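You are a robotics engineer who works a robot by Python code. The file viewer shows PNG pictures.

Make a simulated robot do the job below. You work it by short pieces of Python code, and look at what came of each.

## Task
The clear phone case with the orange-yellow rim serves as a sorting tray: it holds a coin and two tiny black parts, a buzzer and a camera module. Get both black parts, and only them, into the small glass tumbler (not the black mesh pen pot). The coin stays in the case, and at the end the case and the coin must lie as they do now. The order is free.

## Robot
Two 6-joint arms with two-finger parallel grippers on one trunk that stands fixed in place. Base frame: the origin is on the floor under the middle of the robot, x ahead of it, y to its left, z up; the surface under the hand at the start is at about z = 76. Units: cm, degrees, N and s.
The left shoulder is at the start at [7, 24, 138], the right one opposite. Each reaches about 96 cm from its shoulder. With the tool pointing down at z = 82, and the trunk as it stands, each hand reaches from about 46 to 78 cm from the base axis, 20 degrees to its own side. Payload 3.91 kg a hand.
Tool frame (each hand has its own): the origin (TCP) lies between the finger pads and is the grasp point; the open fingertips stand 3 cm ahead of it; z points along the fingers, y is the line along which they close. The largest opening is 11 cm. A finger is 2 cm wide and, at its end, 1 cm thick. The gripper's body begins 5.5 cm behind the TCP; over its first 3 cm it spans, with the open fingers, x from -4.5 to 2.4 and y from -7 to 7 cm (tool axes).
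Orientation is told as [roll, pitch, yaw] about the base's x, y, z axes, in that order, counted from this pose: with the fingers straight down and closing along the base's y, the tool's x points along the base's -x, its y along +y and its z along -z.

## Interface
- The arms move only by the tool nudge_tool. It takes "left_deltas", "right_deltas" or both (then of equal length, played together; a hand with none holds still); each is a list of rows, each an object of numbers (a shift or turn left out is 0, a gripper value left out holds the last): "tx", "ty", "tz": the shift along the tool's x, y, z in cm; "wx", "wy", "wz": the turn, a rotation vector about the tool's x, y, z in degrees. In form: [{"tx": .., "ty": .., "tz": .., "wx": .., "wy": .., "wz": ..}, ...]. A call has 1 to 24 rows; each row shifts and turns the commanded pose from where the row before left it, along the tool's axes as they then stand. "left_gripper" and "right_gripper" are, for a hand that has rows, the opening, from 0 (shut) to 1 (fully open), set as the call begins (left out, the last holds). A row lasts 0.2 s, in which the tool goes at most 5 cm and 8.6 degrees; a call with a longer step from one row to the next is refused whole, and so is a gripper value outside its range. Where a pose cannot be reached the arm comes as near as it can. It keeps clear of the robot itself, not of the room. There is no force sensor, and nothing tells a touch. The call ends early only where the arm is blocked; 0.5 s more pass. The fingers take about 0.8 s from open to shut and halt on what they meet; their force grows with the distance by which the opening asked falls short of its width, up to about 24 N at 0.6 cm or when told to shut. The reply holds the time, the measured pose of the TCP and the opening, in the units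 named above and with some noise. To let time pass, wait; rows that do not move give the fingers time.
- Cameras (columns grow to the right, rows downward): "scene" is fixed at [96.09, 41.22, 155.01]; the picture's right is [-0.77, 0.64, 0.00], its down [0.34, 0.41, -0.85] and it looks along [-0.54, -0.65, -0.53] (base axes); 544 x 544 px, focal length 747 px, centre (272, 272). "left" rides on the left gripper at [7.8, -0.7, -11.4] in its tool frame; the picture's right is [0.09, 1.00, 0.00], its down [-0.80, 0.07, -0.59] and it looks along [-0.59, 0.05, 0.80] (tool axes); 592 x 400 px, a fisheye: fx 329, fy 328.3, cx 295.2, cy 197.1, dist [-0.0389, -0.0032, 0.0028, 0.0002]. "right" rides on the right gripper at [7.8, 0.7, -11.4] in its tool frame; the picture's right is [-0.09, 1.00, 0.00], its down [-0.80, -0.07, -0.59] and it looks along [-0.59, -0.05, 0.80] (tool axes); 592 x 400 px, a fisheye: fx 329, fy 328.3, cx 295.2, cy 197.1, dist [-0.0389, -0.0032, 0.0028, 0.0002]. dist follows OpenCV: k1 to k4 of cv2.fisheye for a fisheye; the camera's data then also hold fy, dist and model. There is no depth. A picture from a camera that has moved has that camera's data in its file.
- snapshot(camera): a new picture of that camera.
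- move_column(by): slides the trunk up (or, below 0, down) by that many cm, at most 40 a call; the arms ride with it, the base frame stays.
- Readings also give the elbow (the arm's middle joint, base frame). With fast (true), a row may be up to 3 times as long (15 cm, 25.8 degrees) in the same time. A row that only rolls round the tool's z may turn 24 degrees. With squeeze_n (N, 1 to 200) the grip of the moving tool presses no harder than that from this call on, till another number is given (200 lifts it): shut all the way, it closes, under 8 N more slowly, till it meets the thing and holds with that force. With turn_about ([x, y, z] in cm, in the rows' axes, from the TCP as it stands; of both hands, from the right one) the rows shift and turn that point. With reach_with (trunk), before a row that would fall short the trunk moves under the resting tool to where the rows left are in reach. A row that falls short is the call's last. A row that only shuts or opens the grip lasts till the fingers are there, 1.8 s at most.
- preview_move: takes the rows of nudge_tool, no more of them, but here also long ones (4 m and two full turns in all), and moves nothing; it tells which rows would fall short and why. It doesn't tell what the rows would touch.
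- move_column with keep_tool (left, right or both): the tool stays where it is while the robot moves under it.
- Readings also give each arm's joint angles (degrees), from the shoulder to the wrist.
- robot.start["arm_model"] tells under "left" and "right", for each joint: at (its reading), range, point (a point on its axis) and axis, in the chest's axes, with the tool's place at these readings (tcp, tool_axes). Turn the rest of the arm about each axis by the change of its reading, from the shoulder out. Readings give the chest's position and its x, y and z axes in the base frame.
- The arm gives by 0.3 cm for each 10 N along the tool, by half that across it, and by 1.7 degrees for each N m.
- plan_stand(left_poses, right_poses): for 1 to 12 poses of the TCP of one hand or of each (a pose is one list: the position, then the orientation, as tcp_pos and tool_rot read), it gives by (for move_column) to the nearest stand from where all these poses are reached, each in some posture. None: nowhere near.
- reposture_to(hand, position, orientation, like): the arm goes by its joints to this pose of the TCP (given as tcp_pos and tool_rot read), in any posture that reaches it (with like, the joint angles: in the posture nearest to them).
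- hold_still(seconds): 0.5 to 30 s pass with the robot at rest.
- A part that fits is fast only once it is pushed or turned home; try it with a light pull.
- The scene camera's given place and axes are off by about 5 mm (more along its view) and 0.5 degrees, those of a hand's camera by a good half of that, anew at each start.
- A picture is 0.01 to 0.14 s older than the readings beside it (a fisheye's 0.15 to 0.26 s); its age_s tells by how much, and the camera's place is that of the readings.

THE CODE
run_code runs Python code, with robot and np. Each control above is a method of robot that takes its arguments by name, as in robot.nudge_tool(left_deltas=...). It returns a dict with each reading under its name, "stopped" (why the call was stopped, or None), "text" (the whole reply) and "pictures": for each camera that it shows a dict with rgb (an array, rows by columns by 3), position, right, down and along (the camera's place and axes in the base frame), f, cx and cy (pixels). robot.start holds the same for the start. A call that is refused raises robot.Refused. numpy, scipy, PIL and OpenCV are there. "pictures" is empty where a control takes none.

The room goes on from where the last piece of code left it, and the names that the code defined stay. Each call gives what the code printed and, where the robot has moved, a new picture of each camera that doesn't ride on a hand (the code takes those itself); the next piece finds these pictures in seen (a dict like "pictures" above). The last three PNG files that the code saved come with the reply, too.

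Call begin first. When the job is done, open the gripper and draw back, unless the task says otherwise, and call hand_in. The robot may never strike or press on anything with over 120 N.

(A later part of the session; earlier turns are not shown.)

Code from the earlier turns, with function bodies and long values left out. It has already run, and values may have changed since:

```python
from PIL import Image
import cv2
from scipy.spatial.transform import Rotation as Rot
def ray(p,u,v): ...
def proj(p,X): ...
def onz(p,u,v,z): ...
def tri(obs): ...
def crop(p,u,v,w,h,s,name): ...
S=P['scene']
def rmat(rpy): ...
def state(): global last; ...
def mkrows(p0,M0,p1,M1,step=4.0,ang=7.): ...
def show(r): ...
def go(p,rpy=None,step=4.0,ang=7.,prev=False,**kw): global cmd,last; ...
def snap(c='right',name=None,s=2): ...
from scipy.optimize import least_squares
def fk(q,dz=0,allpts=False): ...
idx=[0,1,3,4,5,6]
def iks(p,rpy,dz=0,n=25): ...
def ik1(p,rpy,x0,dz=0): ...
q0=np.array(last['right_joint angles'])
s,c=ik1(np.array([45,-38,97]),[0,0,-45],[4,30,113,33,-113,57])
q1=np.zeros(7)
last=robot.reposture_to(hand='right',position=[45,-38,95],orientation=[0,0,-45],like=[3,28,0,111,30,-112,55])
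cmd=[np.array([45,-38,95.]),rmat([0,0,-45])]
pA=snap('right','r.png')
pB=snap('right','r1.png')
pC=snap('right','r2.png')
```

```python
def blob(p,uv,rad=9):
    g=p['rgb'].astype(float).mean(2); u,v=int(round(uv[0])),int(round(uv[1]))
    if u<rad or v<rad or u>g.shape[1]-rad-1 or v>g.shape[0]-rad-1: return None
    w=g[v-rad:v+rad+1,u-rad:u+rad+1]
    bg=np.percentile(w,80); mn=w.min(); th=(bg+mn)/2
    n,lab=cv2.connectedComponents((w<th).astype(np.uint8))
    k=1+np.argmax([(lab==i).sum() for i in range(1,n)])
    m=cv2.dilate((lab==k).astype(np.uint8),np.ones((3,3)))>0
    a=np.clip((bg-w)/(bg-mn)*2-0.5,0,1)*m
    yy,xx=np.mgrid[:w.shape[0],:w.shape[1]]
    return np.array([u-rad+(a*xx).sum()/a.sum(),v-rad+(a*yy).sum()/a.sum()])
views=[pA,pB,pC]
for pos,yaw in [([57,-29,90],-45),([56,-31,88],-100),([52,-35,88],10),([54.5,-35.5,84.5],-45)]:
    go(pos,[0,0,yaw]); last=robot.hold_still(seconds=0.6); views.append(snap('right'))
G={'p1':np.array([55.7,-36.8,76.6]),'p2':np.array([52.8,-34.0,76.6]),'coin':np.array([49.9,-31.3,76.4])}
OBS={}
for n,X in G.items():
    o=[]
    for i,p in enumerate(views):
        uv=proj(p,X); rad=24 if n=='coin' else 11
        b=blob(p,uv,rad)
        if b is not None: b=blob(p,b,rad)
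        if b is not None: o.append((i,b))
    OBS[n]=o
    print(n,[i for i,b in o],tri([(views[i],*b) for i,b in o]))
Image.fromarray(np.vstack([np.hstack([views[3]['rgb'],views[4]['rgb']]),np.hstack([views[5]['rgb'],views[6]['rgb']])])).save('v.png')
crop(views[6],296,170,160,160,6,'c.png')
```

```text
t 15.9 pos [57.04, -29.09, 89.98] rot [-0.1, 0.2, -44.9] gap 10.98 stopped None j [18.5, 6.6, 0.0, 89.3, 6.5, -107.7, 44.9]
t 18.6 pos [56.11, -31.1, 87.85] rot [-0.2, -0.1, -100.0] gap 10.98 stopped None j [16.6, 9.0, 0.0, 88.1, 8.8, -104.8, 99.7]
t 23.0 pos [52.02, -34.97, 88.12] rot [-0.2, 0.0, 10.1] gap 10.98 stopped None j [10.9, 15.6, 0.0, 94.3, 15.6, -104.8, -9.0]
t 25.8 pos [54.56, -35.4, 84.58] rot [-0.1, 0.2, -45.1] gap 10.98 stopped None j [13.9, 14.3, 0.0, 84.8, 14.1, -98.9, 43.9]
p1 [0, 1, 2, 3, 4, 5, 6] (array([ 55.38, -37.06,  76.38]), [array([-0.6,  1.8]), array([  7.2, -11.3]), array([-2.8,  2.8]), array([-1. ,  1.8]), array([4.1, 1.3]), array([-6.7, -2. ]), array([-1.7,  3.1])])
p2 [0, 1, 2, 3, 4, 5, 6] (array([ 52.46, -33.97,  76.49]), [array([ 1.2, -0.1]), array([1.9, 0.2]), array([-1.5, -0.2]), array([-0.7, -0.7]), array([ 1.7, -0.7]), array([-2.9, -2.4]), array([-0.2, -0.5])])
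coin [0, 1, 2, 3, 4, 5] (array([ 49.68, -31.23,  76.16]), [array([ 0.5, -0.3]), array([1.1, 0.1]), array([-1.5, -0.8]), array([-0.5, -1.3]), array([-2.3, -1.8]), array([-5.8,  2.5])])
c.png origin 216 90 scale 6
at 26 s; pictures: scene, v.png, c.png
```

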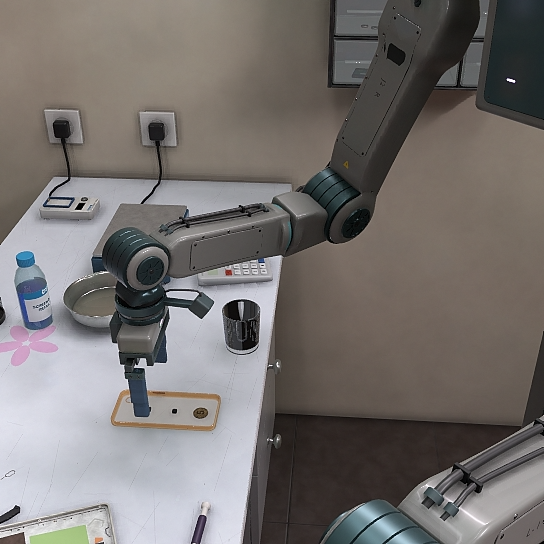

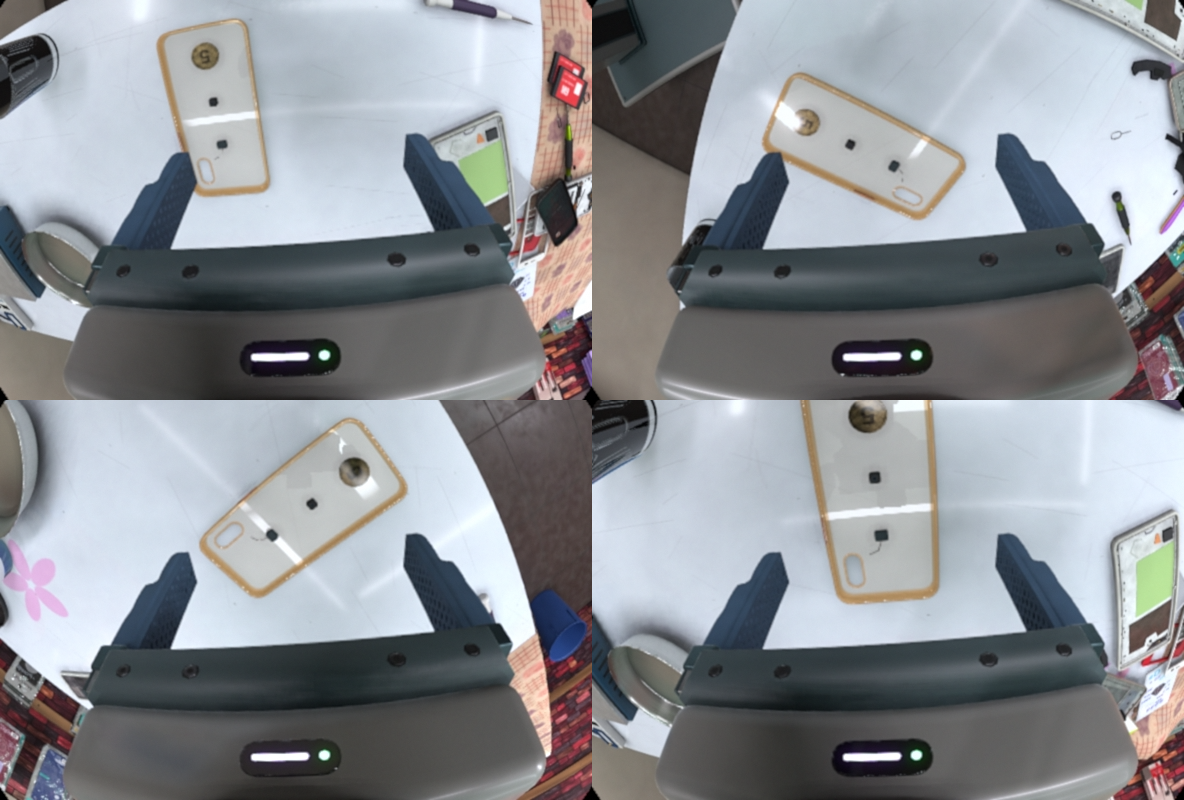

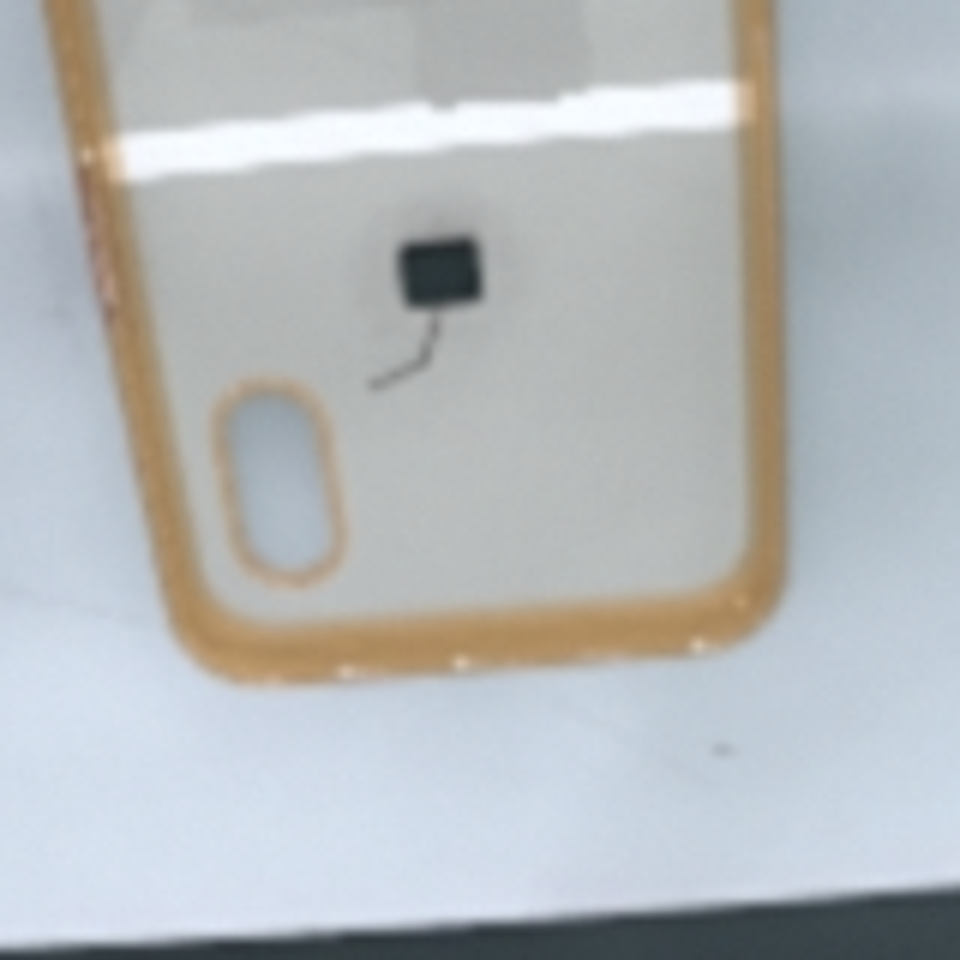

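```python
def corr(p,e):
    q=dict(p); A=np.array([p['right'],p['down'],p['along']]).T
    q['position']=np.array(p['position'])+A@e[:3]; B=A@Rot.from_rotvec(np.radians(e[3:6])).as_matrix()
    q['right'],q['down'],q['along']=B.T; return q
OBS['p1']=[(i,b) for i,b in OBS['p1'] if i!=1]
OBS['coin']=[(i,b) for i,b in OBS['coin'] if i<4]
names=list(G)
def res(x):
    r=[]
    for k,n in enumerate(names):
        for i,b in OBS[n]: r+=list((proj(corr(views[i],x[:6]),x[6+3*k:9+3*k])-b)/0.7)
    return np.r_[r,x[:3]/0.25,x[3:6]/0.3]
sol=least_squares(res,np.r_[np.zeros(6),np.concatenate([G[n] for n in names])])
print(sol.x[:6],sol.x[6:].reshape(-1,3),np.sqrt(np.diag(np.linalg.inv(sol.jac.T@sol.jac))));print(sol.fun*.7)
E=sol.x[:6]
last=robot.nudge_tool(right_deltas=[{}]*5,right_gripper=0.0); last=robot.hold_still(seconds=0.6); show(last)
pS=snap('right'); crop(pS,296,170,160,160,6,'c.png')
tp,M=state()
for e in [np.zeros(6),E]:
    print([ (proj(corr(pS,e),tp+M@np.array(t))-[216,90]+.5)*6 for t in [(1,0,3),(-1,0,3),(1,1,3),(1,-1,3),(0,0,0)]])
last=robot.nudge_tool(right_deltas=[{}]*5,right_gripper=0.22); last=robot.hold_still(seconds=0.6); show(last)
pO=snap('right'); crop(pO,296,170,160,160,6,'d.png')
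```

```text
[-0.09 -0.23 -0.17  0.18  0.2   0.27] [[ 55.16 -36.55  76.28]
 [ 52.35 -33.75  76.21]
 [ 49.58 -30.97  76.  ]] [0.08 0.17 0.21 0.2  0.16 0.14 0.04 0.04 0.29 0.04 0.04 0.28 0.06 0.06
 0.28]
[ 0.31 -0.06 -1.01  0.37  0.37 -0.03 -0.31 -0.06 -0.08 -0.23  0.69  0.05
  0.27  0.14  0.42 -0.23 -1.03  0.23  0.27 -0.13 -0.21 -0.   -0.33 -0.29
  0.73  0.02  0.16  0.28  0.21  0.04 -0.67  0.06  0.47 -0.32 -0.25 -0.64
 -0.48  0.42  0.47  0.62]
t 29.4 pos [54.7, -35.41, 84.46] rot [0.0, 0.2, -45.1] gap 0.0 stopped None j [13.9, 14.2, 0.0, 84.7, 14.0, -98.8, 43.8]
c.png origin 216 90 scale 6
[array([471.91, 279.05]), array([493.01, 489.9 ]), array([597.23, 269.86]), array([347.35, 289.27]), array([482.43, 597.02])]
[array([474.62, 316.59]), array([495.73, 523.86]), array([598.77, 307.03]), array([351.14, 327.06]), array([488.03, 635.91])]
t 31.6 pos [54.71, -35.38, 84.51] rot [0.0, 0.2, -45.1] gap 2.37 stopped None j [14.0, 14.2, 0.0, 84.7, 14.0, -98.9, 43.8]
d.png origin 216 90 scale 6
at 32 s; pictures: scene, c.png, d.png
```

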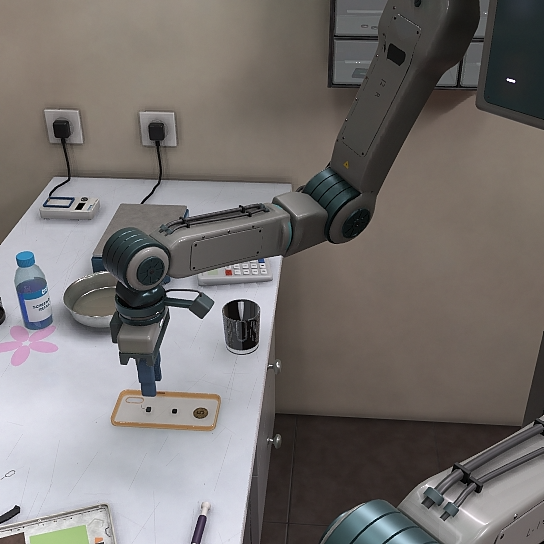

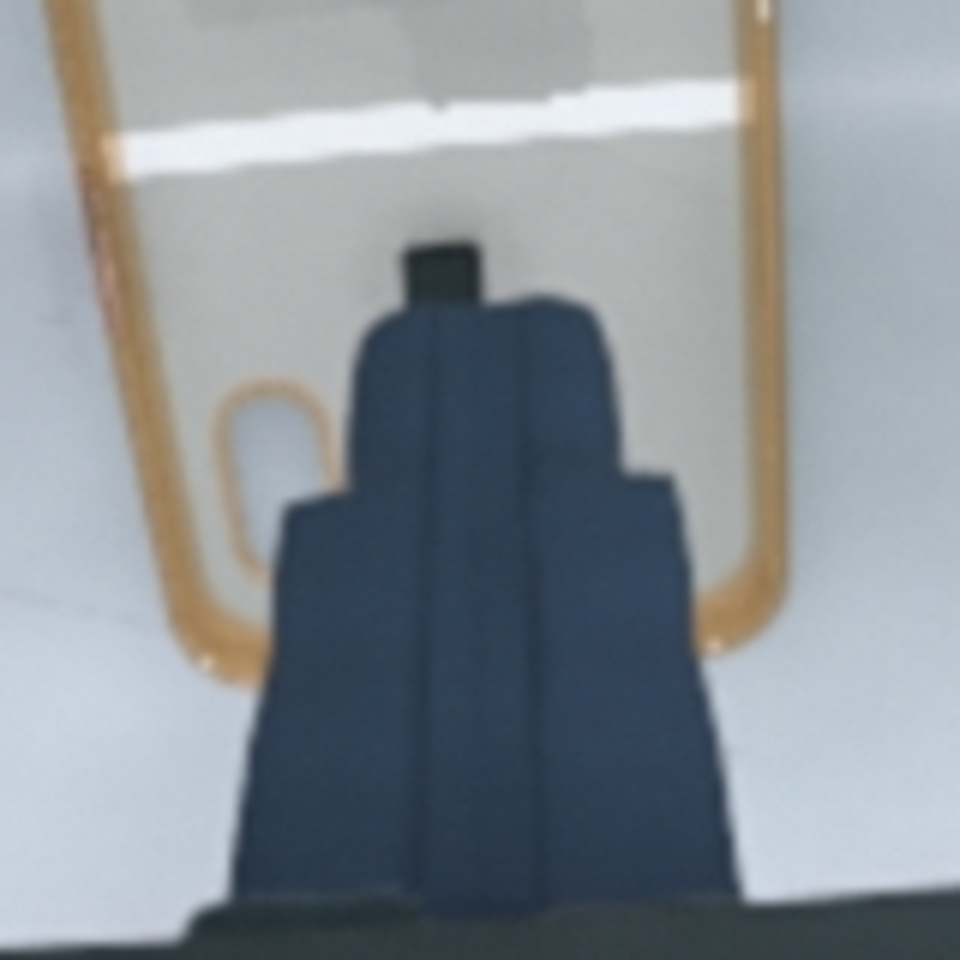

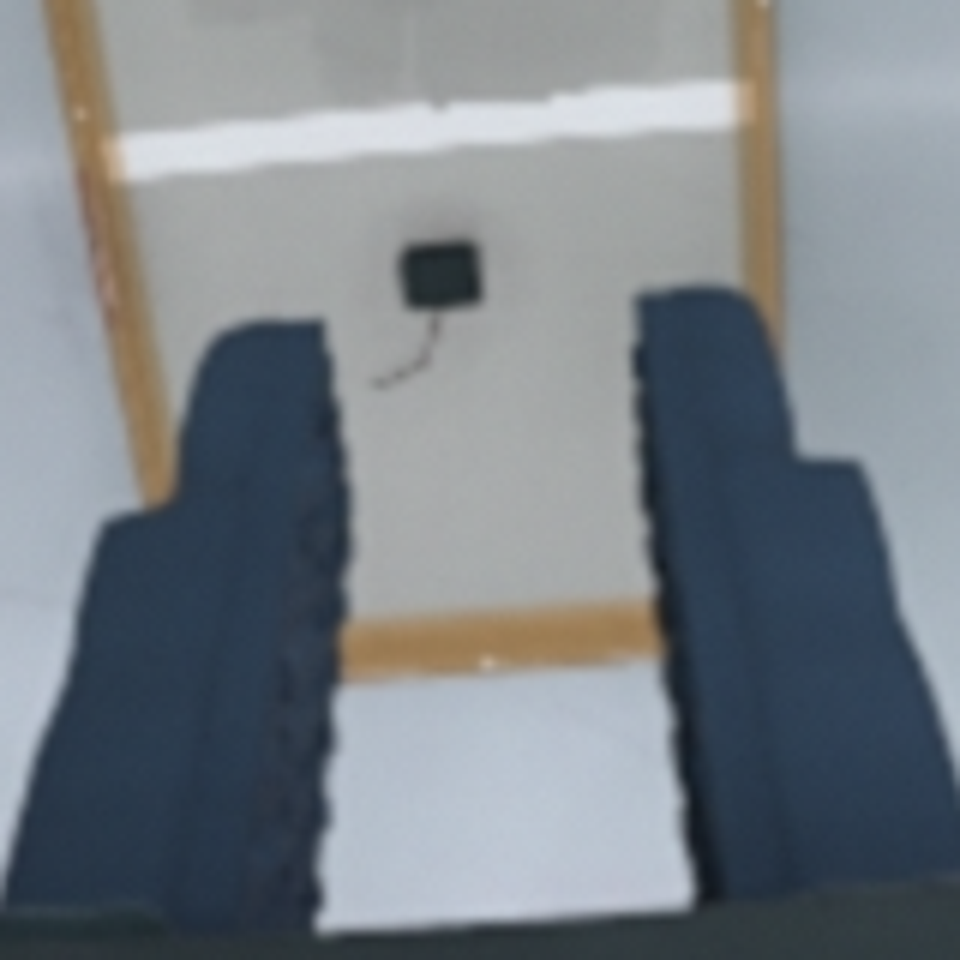

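```python
TIP=[(pO,2.42,((325/6+215.5,322/6+89.5),(637/6+215.5,295/6+89.5))),(pC,11.0,((377/2-.25,305/2-.25),(812/2-.25,269/2-.25)))]
def toolpose(p):
    A=np.array([p['right'],p['down'],p['along']]).T
    return A
# nominal camera in tool frame, from readings
tp,M=state(); Ac=M.T@toolpose(pO); pc=M.T@(pO['position']-tp); print(pc,Ac)
camT=dict(pO); camT['position']=pc; camT['right'],camT['down'],camT['along']=Ac.T
def res2(x):
    r=list(res(x[:15])); c=corr(camT,x[:6])
    for p,g,(l,rr) in TIP:
        r+=list((proj(c,[x[15],-g/2,3])-l)/0.7)+list((proj(c,[x[15],g/2,3])-rr)/0.7)
    return np.r_[r,(x[15]-1)/0.08]
s2=least_squares(res2,np.r_[sol.x,1.0]); print(s2.x[:6],s2.x[6:15].reshape(-1,3),s2.x[15],s2.fun[-9:]*.7,np.sqrt(np.diag(np.linalg.inv(s2.jac.T@s2.jac))))
E=s2.x[:6]; X1,X2,XC=s2.x[6:15].reshape(-1,3)
go([X2[0],X2[1],83],[0,0,-45]); go([X2[0],X2[1],80.4],step=1); last=robot.hold_still(seconds=0.6); show(last)
p=snap('right'); crop(p,296,150,160,160,6,'c.png')
b=blob(p,proj(corr(p,E),X2),12); print(b,proj(corr(p,E),X2), onz(corr(p,E),*b,X2[2]))
```

```text
[  7.84   0.71 -11.38] [[-0.09 -0.8  -0.59]
 [ 1.   -0.07 -0.06]
 [ 0.   -0.59  0.8 ]]
[-0.17 -0.26 -0.05  0.21  0.31  0.31] [[ 55.15 -36.56  76.2 ]
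 [ 52.34 -33.77  76.14]
 [ 49.58 -31.    75.92]] 1.0307899187411524 [ 0.93 -0.02 -1.23  0.33 -0.29 -0.08 -0.1  -0.09  0.27] [0.05 0.08 0.07 0.19 0.13 0.12 0.04 0.04 0.13 0.04 0.03 0.11 0.05 0.05
 0.13 0.05]
t 32.4 pos [52.53, -33.51, 83.03] rot [0.0, 0.1, -45.1] gap 2.37 stopped None j [10.7, 12.4, 0.0, 87.1, 12.3, -97.9, 44.5]
t 33.5 pos [52.51, -33.7, 80.39] rot [-0.2, 0.2, -45.1] gap 2.37 stopped None j [10.5, 11.8, 0.0, 83.1, 11.6, -93.9, 43.8]
t 34.1 pos [52.52, -33.7, 80.39] rot [-0.2, 0.3, -45.1] gap 2.37 stopped None j [10.5, 11.8, 0.0, 83.2, 11.6, -93.9, 43.7]
c.png origin 216 70 scale 6
[289.9  146.48] [290.07 147.62] [ 52.29 -33.72  76.14]
at 34 s; pictures: scene, c.png
```

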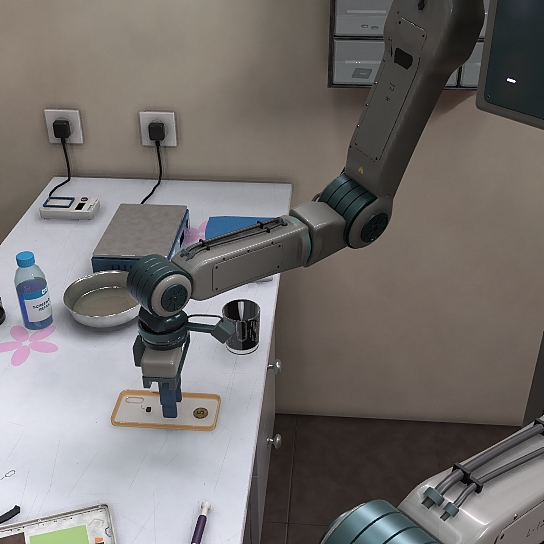

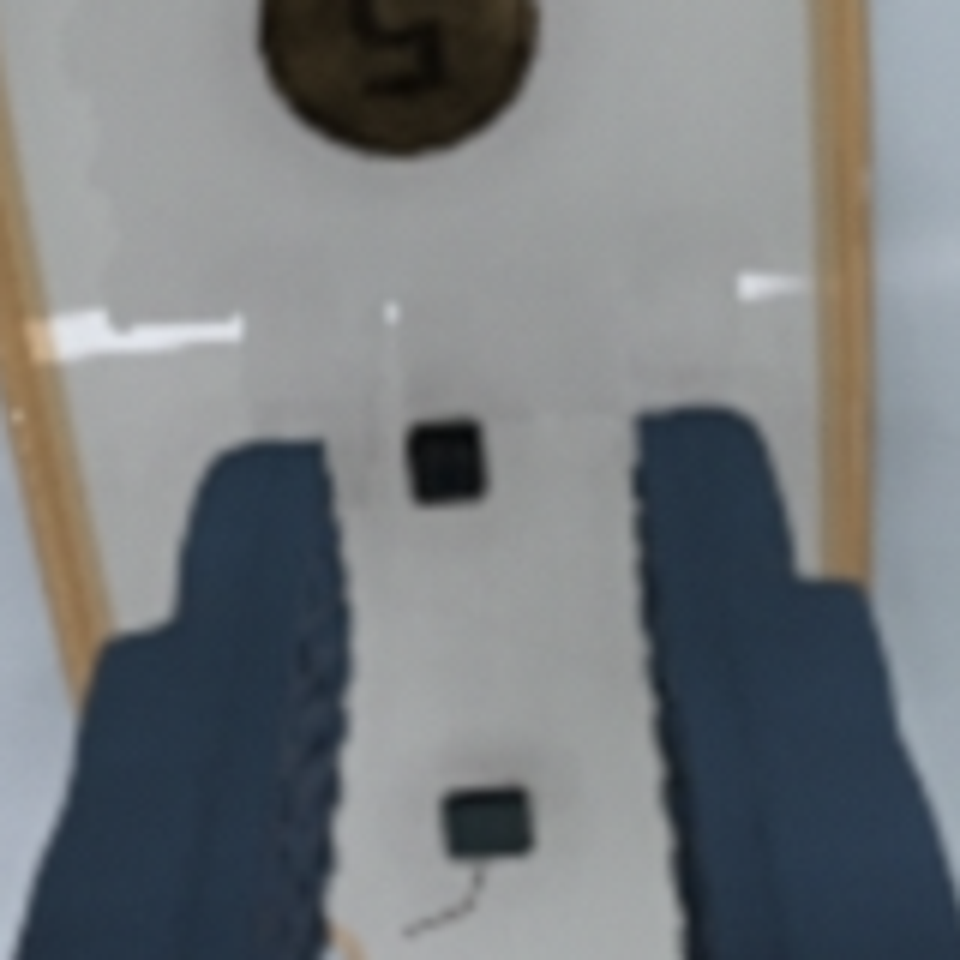

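```python
def meas(n=4):
    P_=[]
    global last
    for i in range(n):
        last=robot.nudge_tool(right_deltas=[{}]); P_.append(last['right_tcp_pos'])
    return np.mean(P_,0)
def look(X,rad=13):
    p=snap('right'); c=corr(p,E); b=blob(p,proj(c,X),rad); b=blob(p,b,rad); return p,b
xy=cmd[0][:2]+np.array([-0.2,-0.04])
log=[]
for z in [79.8,79.5,79.3,79.15,79.0]:
    go([*xy,z],step=0.5); m=meas(); p,b=look(X2); log.append((z,m,b)); print('   ',z,m,b,onz(corr(camT,E),*b,3-0.2))
crop(p,296,150,160,160,6,'c.png')
```

```text
t 34.8 pos [52.28, -33.84, 79.7] rot [-0.2, 0.3, -45.1] gap 2.37 stopped None j [10.1, 11.8, 0.0, 82.9, 11.7, -93.2, 43.7]
    79.8 [ 52.27 -33.85  79.69] [294.88 152.21] [ 0.52 -0.08  2.8 ]
t 36.5 pos [52.19, -33.76, 79.49] rot [-0.2, 0.3, -45.1] gap 2.37 stopped None j [10.1, 11.8, 0.0, 82.6, 11.7, -92.8, 43.6]
    79.5 [ 52.18 -33.76  79.45] [295.78 154.91] [ 0.37 -0.05  2.8 ]
t 38.2 pos [52.41, -33.82, 79.36] rot [-0.3, 0.3, -45.1] gap 2.37 stopped None j [10.2, 11.8, 0.0, 82.1, 11.6, -92.6, 43.5]
    79.3 [ 52.32 -33.88  79.28] [296.34 155.36] [ 0.34 -0.02  2.8 ]
t 40.3 pos [52.22, -33.88, 79.21] rot [-0.3, 0.3, -45.1] gap 2.37 stopped None j [10.1, 11.8, 0.0, 81.9, 11.6, -92.2, 43.5]
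    79.15 [ 52.24 -33.86  79.2 ] [295.39 157.76] [ 0.21 -0.08  2.8 ]
t 42.0 pos [52.24, -33.84, 79.18] rot [-0.2, 0.3, -45.1] gap 2.36 stopped None j [10.1, 11.7, 0.0, 81.8, 11.5, -92.1, 43.5]
    79.0 [ 52.24 -33.84  79.18] [295.21 157.91] [ 0.2  -0.09  2.8 ]
c.png origin 216 70 scale 6
at 43 s; pictures: scene, c.png
```

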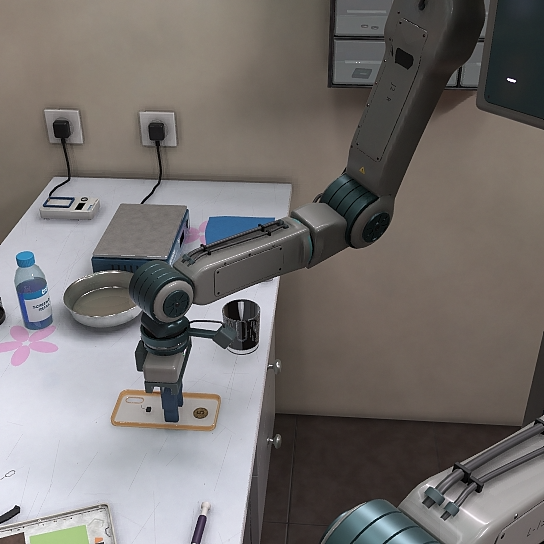

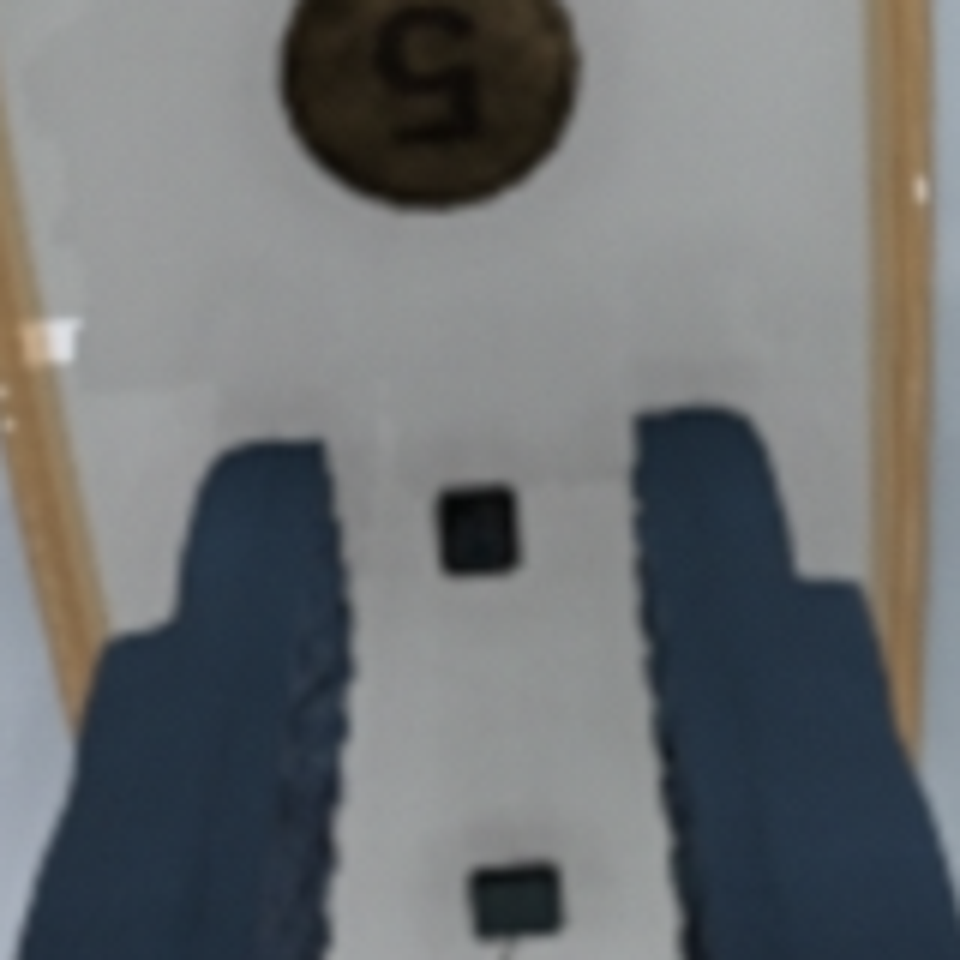

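```python
for z in [78.88,79.3]:
    go([*xy,z],step=0.5); m=meas(); p,b=look(X2); log.append((z,m,b)); print('   ',z,m,b,onz(corr(camT,E),*b,3-0.2))
crop(p,296,150,160,160,6,'c.png')
```

```text
t 43.5 pos [52.24, -33.84, 79.18] rot [-0.1, 0.0, -45.1] gap 2.36 stopped None j [10.1, 11.7, 0.0, 81.7, 11.5, -92.0, 43.5]
    78.88 [ 52.24 -33.84  79.17] [295.22 157.92] [ 0.2  -0.09  2.8 ]
t 45.3 pos [52.19, -33.84, 79.31] rot [-0.1, 0.3, -45.1] gap 2.4 stopped None j [10.0, 11.8, 0.0, 82.2, 11.7, -92.4, 43.5]
    79.3 [ 52.19 -33.84  79.31] [296.36 156.78] [ 0.26 -0.03  2.8 ]
c.png origin 216 70 scale 6
at 47 s; pictures: scene, c.png
```

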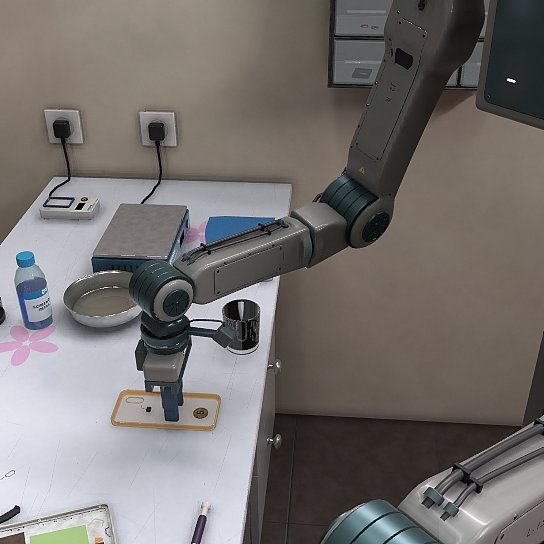

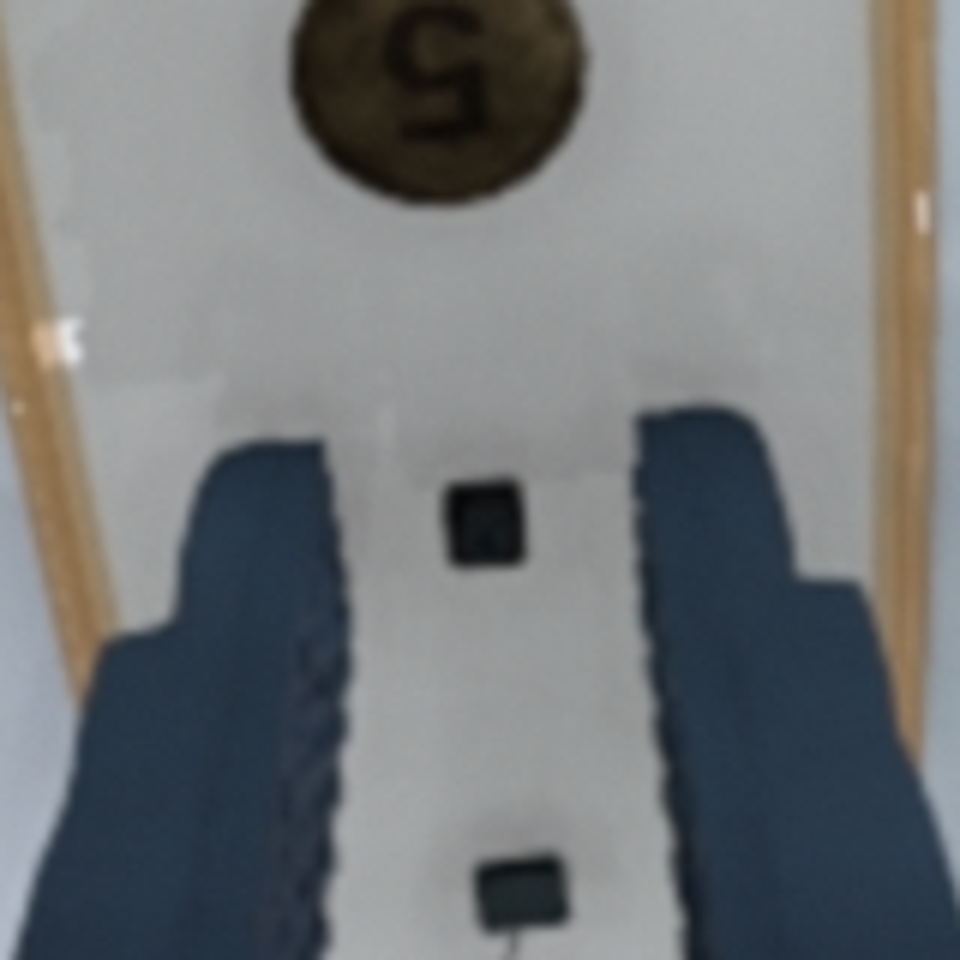

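```python
rim=[(pB,[(523,145),(694,145),(608,225),(548,203),(670,201),(545,91),(670,89)]),(pA,[(254,92),(330,160),(404,95),(277,137),(385,135),(280,28)])]
def rr(x):
    r=[]
    for p,pts in rim:
        c=corr(p,E)
        for u,v in pts: r.append(np.linalg.norm(onz(c,u/2-.25,v/2-.25,x[2])[:2]-x[:2])-x[3])
    return r
s=least_squares(rr,[34.4,-41,83,3]); print(s.x,s.fun); CUP=s.x
print('scene',onz(S,240.7,309.5,CUP[2]), 'bottom',tri([(corr(pB,E),604/2,111/2),(corr(pA,E),377/2,61/2)]))
last=robot.nudge_tool(right_deltas=[{}]*10,right_gripper=0.0,squeeze_n=7); show(last)
last=robot.hold_still(seconds=0.8); show(last)
p=snap('right'); crop(p,296,150,160,160,6,'c.png')
go([*xy,81.5],step=0.5); last=robot.hold_still(seconds=0.5)
p=snap('right'); crop(p,296,150,160,160,6,'d.png')
```

```text
[ 34.24 -40.28  82.76   3.13] [ 0.    0.01  0.01  0.04  0.02  0.03  0.03  0.05 -0.01 -0.04 -0.06  0.
 -0.08]
scene [ 33.65 -42.4   82.76] bottom (array([ 34.23, -40.32,  76.15]), [array([-0.2,  0.8]), array([ 0.2, -0.8])])
t 50.1 pos [52.22, -33.8, 79.33] rot [-0.2, 0.1, -45.1] gap 0.63 stopped None j [10.1, 11.7, 0.0, 82.1, 11.4, -92.4, 43.5]
t 50.9 pos [52.22, -33.8, 79.33] rot [-0.2, 0.1, -45.1] gap 0.63 stopped None j [10.1, 11.7, 0.0, 82.1, 11.4, -92.4, 43.5]
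c.png origin 216 70 scale 6
t 52.3 pos [52.19, -33.81, 81.4] rot [-0.2, 0.1, -45.1] gap 0.63 stopped None j [10.0, 12.2, 0.0, 85.6, 12.0, -95.8, 44.2]
d.png origin 216 70 scale 6
at 53 s; pictures: scene, c.png, d.png
```

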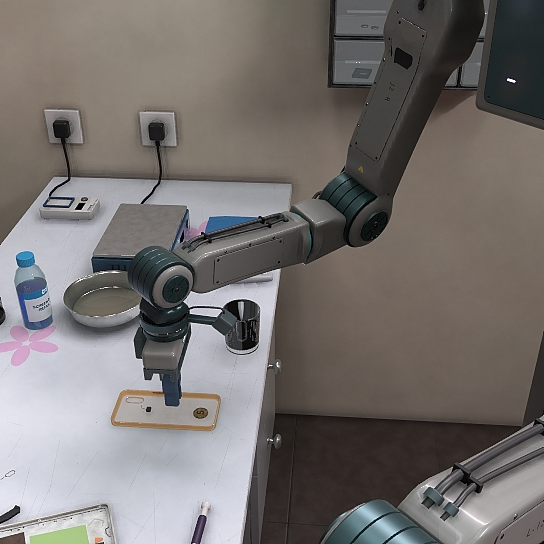

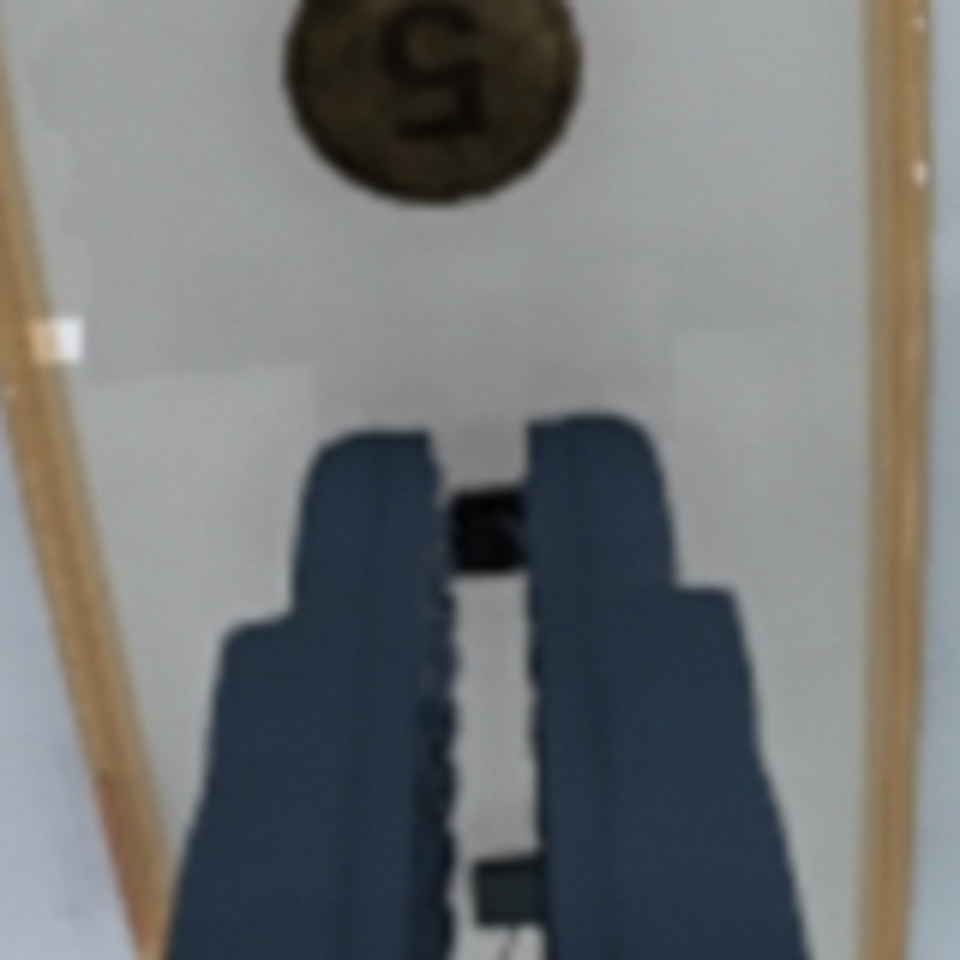

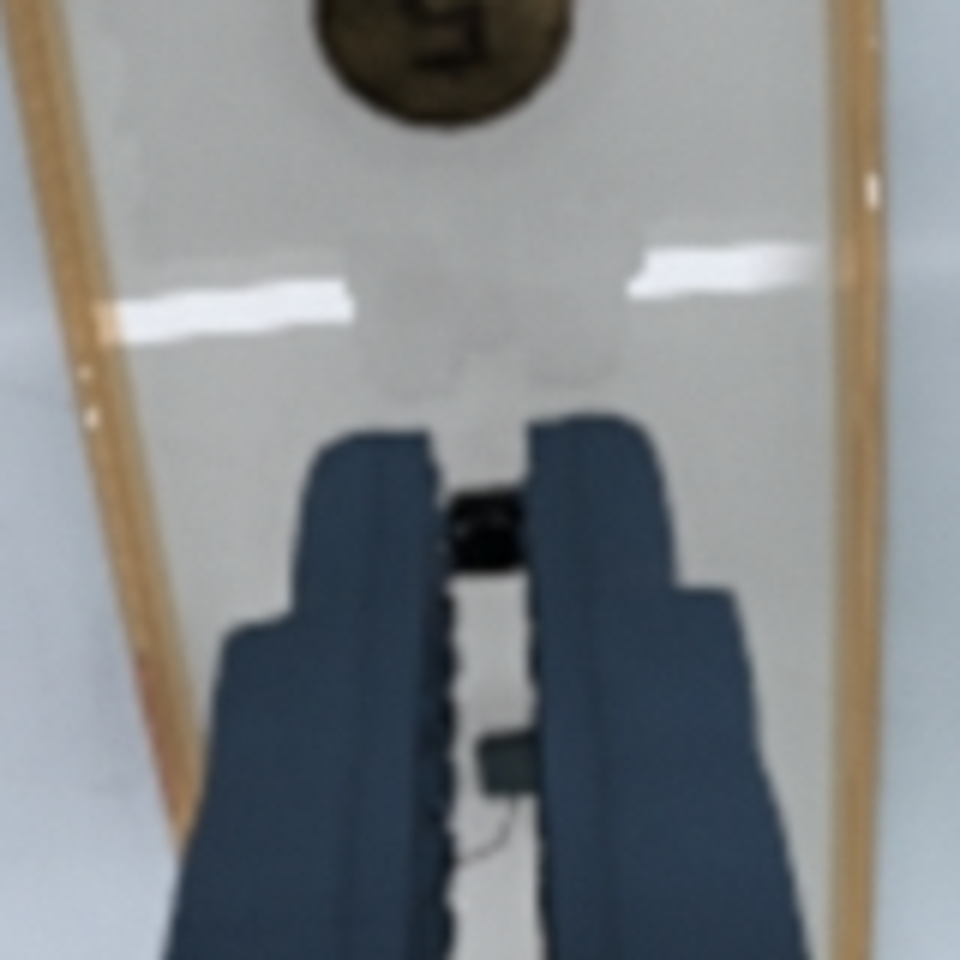

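```python
go([*xy,90],step=2); 
off=np.array([-0.08,0.03])
go([CUP[0]+off[0],CUP[1]+off[1],90],step=2.5)
go([CUP[0]+off[0],CUP[1]+off[1],87.5],step=1.5); last=robot.hold_still(seconds=0.6); show(last)
def overlay(p,name,circs,s=3):
    c=corr(p,E); im=cv2.resize(p['rgb'],None,fx=s,fy=s,interpolation=cv2.INTER_CUBIC)
    for (x,y,z,r) in circs:
        for a in np.linspace(0,2*np.pi,36,endpoint=False):
            uv=(proj(c,[x+r*np.cos(a),y+r*np.sin(a),z])+.5)*s
            cv2.circle(im,(int(uv[0]),int(uv[1])),2,(255,0,0),-1)
    Image.fromarray(im[0:270*s,150*s:450*s]).save(name)
pT=snap('right'); overlay(pT,'c.png',[CUP])
```

```text
t 54.3 pos [52.11, -33.88, 90.09] rot [-0.2, 0.1, -45.1] gap 0.63 stopped None j [11.9, 14.6, 0.0, 96.7, 15.0, -108.4, 46.9]
t 57.1 pos [34.07, -40.48, 89.86] rot [-0.2, 0.1, -45.2] gap 0.63 stopped None j [-17.7, 39.6, 0.0, 118.8, 37.5, -95.1, 63.1]
t 58.1 pos [34.17, -40.43, 87.35] rot [-0.2, 0.2, -45.1] gap 0.63 stopped None j [-17.8, 36.6, 0.0, 115.5, 34.6, -93.2, 60.1]
t 58.7 pos [34.17, -40.42, 87.35] rot [-0.2, 0.2, -45.1] gap 0.63 stopped None j [-17.8, 36.6, 0.0, 115.6, 34.5, -93.2, 60.1]
at 59 s; pictures: scene, c.png
```

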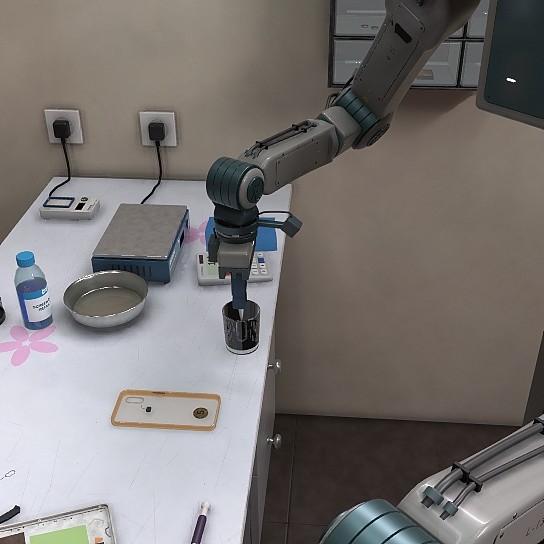

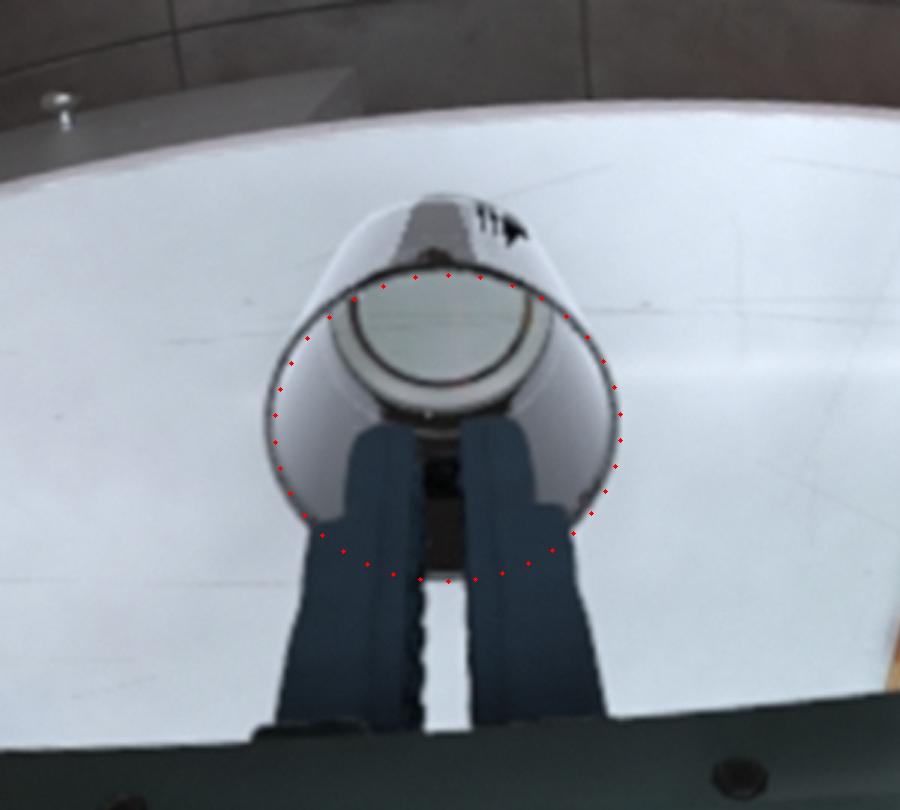

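```python
def rimfit(p,pts,z):
    c=corr(p,E); W=np.array([onz(c,(u+.5)/3+149.5,(v+.5)/3-.5,z)[:2] for u,v in pts])
    s=least_squares(lambda x:np.linalg.norm(W-x[:2],axis=1)-x[2],[34.2,-40.3,3]); return s.x,s.fun
for z in [82.76,83.0,83.2]: print(z,rimfit(pT,[(267,420),(618,418),(440,265),(445,579),(566,316),(308,524)],z))
cx=rimfit(pT,[(267,420),(618,418),(440,265),(445,579),(566,316),(308,524)],83.0)[0][:2]
m=meas(); print(m)
cxy=cmd[0][:2]+(cx-m[:2]); print(cxy)
go([*cxy,84.5],step=1); last=robot.hold_still(seconds=0.5)
p=snap('right'); overlay(p,'c.png',[[*cx,83,3.13]])
```

```text
82.76 (array([ 34.09, -40.27,   3.17]), array([-0.01,  0.01,  0.04,  0.01, -0.04, -0.01]))
83.0 (array([ 34.01, -40.18,   3.12]), array([-0.01,  0.01,  0.04,  0.01, -0.04, -0.  ]))
83.2 (array([ 33.95, -40.1 ,   3.08]), array([-0.01,  0.01,  0.04,  0.01, -0.04, -0.  ]))
[ 34.16 -40.43  87.36]
[ 34.01 -40.  ]
t 61.4 pos [33.96, -40.03, 84.36] rot [-0.2, 0.2, -45.1] gap 0.63 stopped None j [-17.9, 32.9, 0.0, 112.1, 31.1, -91.0, 56.9]
at 62 s; pictures: scene, c.png
```

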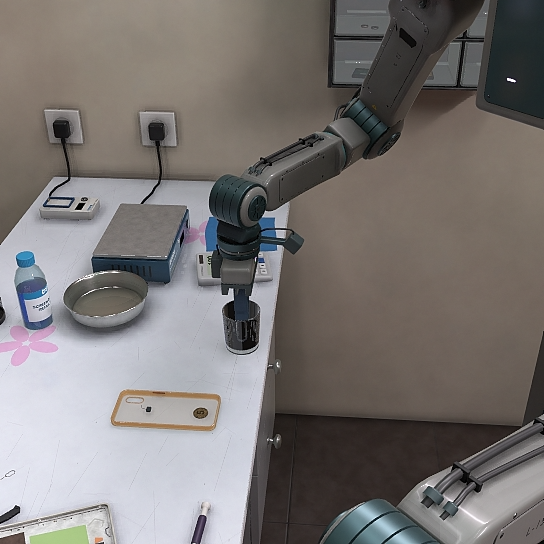

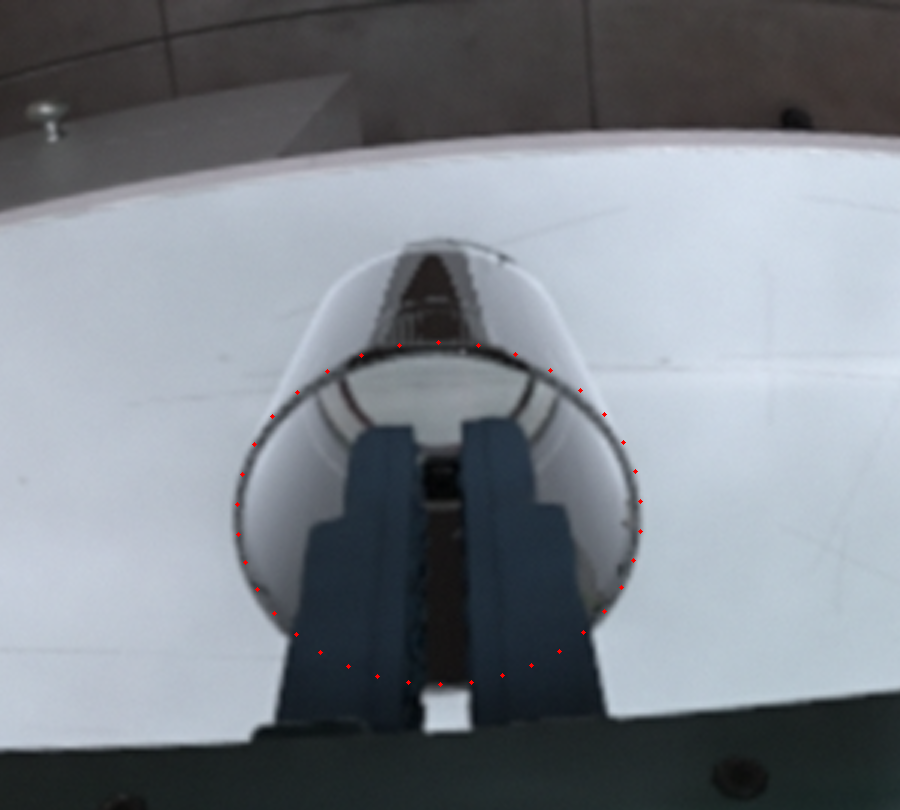

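```python
cxy=cxy+np.array([0.08,-0.12])
go([*cxy,82.2],step=0.8); go([*cxy,81.0],step=0.5); last=robot.hold_still(seconds=0.5); show(last)
p=snap('right'); overlay(p,'c.png',[[*cx,83,3.13]])
if abs(last['right_tcp_pos'][2]-80.9)<0.25:
    last=robot.nudge_tool(right_deltas=[{}]*6,right_gripper=0.115); last=robot.hold_still(seconds=0.8); show(last)
    p=snap('right'); overlay(p,'d.png',[])
    go([*cxy,90],step=1); last=robot.hold_still(seconds=0.5)
    p=snap('right'); overlay(p,'e.png',[])
```

```text
t 63.5 pos [34.1, -40.12, 82.06] rot [-0.2, 0.2, -45.1] gap 0.63 stopped None j [-17.5, 30.6, 0.0, 108.6, 28.9, -88.8, 54.5]
t 64.6 pos [34.13, -40.16, 81.05] rot [-0.2, 0.3, -45.1] gap 0.63 stopped None j [-17.3, 29.4, 0.0, 106.9, 27.9, -87.7, 53.3]
t 65.1 pos [34.11, -40.16, 81.04] rot [-0.2, 0.2, -45.1] gap 0.63 stopped None j [-17.3, 29.4, 0.0, 106.9, 27.9, -87.7, 53.4]
t 67.4 pos [34.04, -40.04, 80.98] rot [-0.2, 0.3, -45.1] gap 1.23 stopped None j [-17.3, 29.5, 0.0, 106.8, 28.1, -87.6, 53.4]
t 70.0 pos [34.1, -40.17, 90.15] rot [-0.2, 0.3, -45.1] gap 1.23 stopped None j [-17.5, 39.5, 0.0, 119.2, 37.5, -95.7, 63.3]
at 70 s; pictures: scene, c.png, d.png, e.png
```

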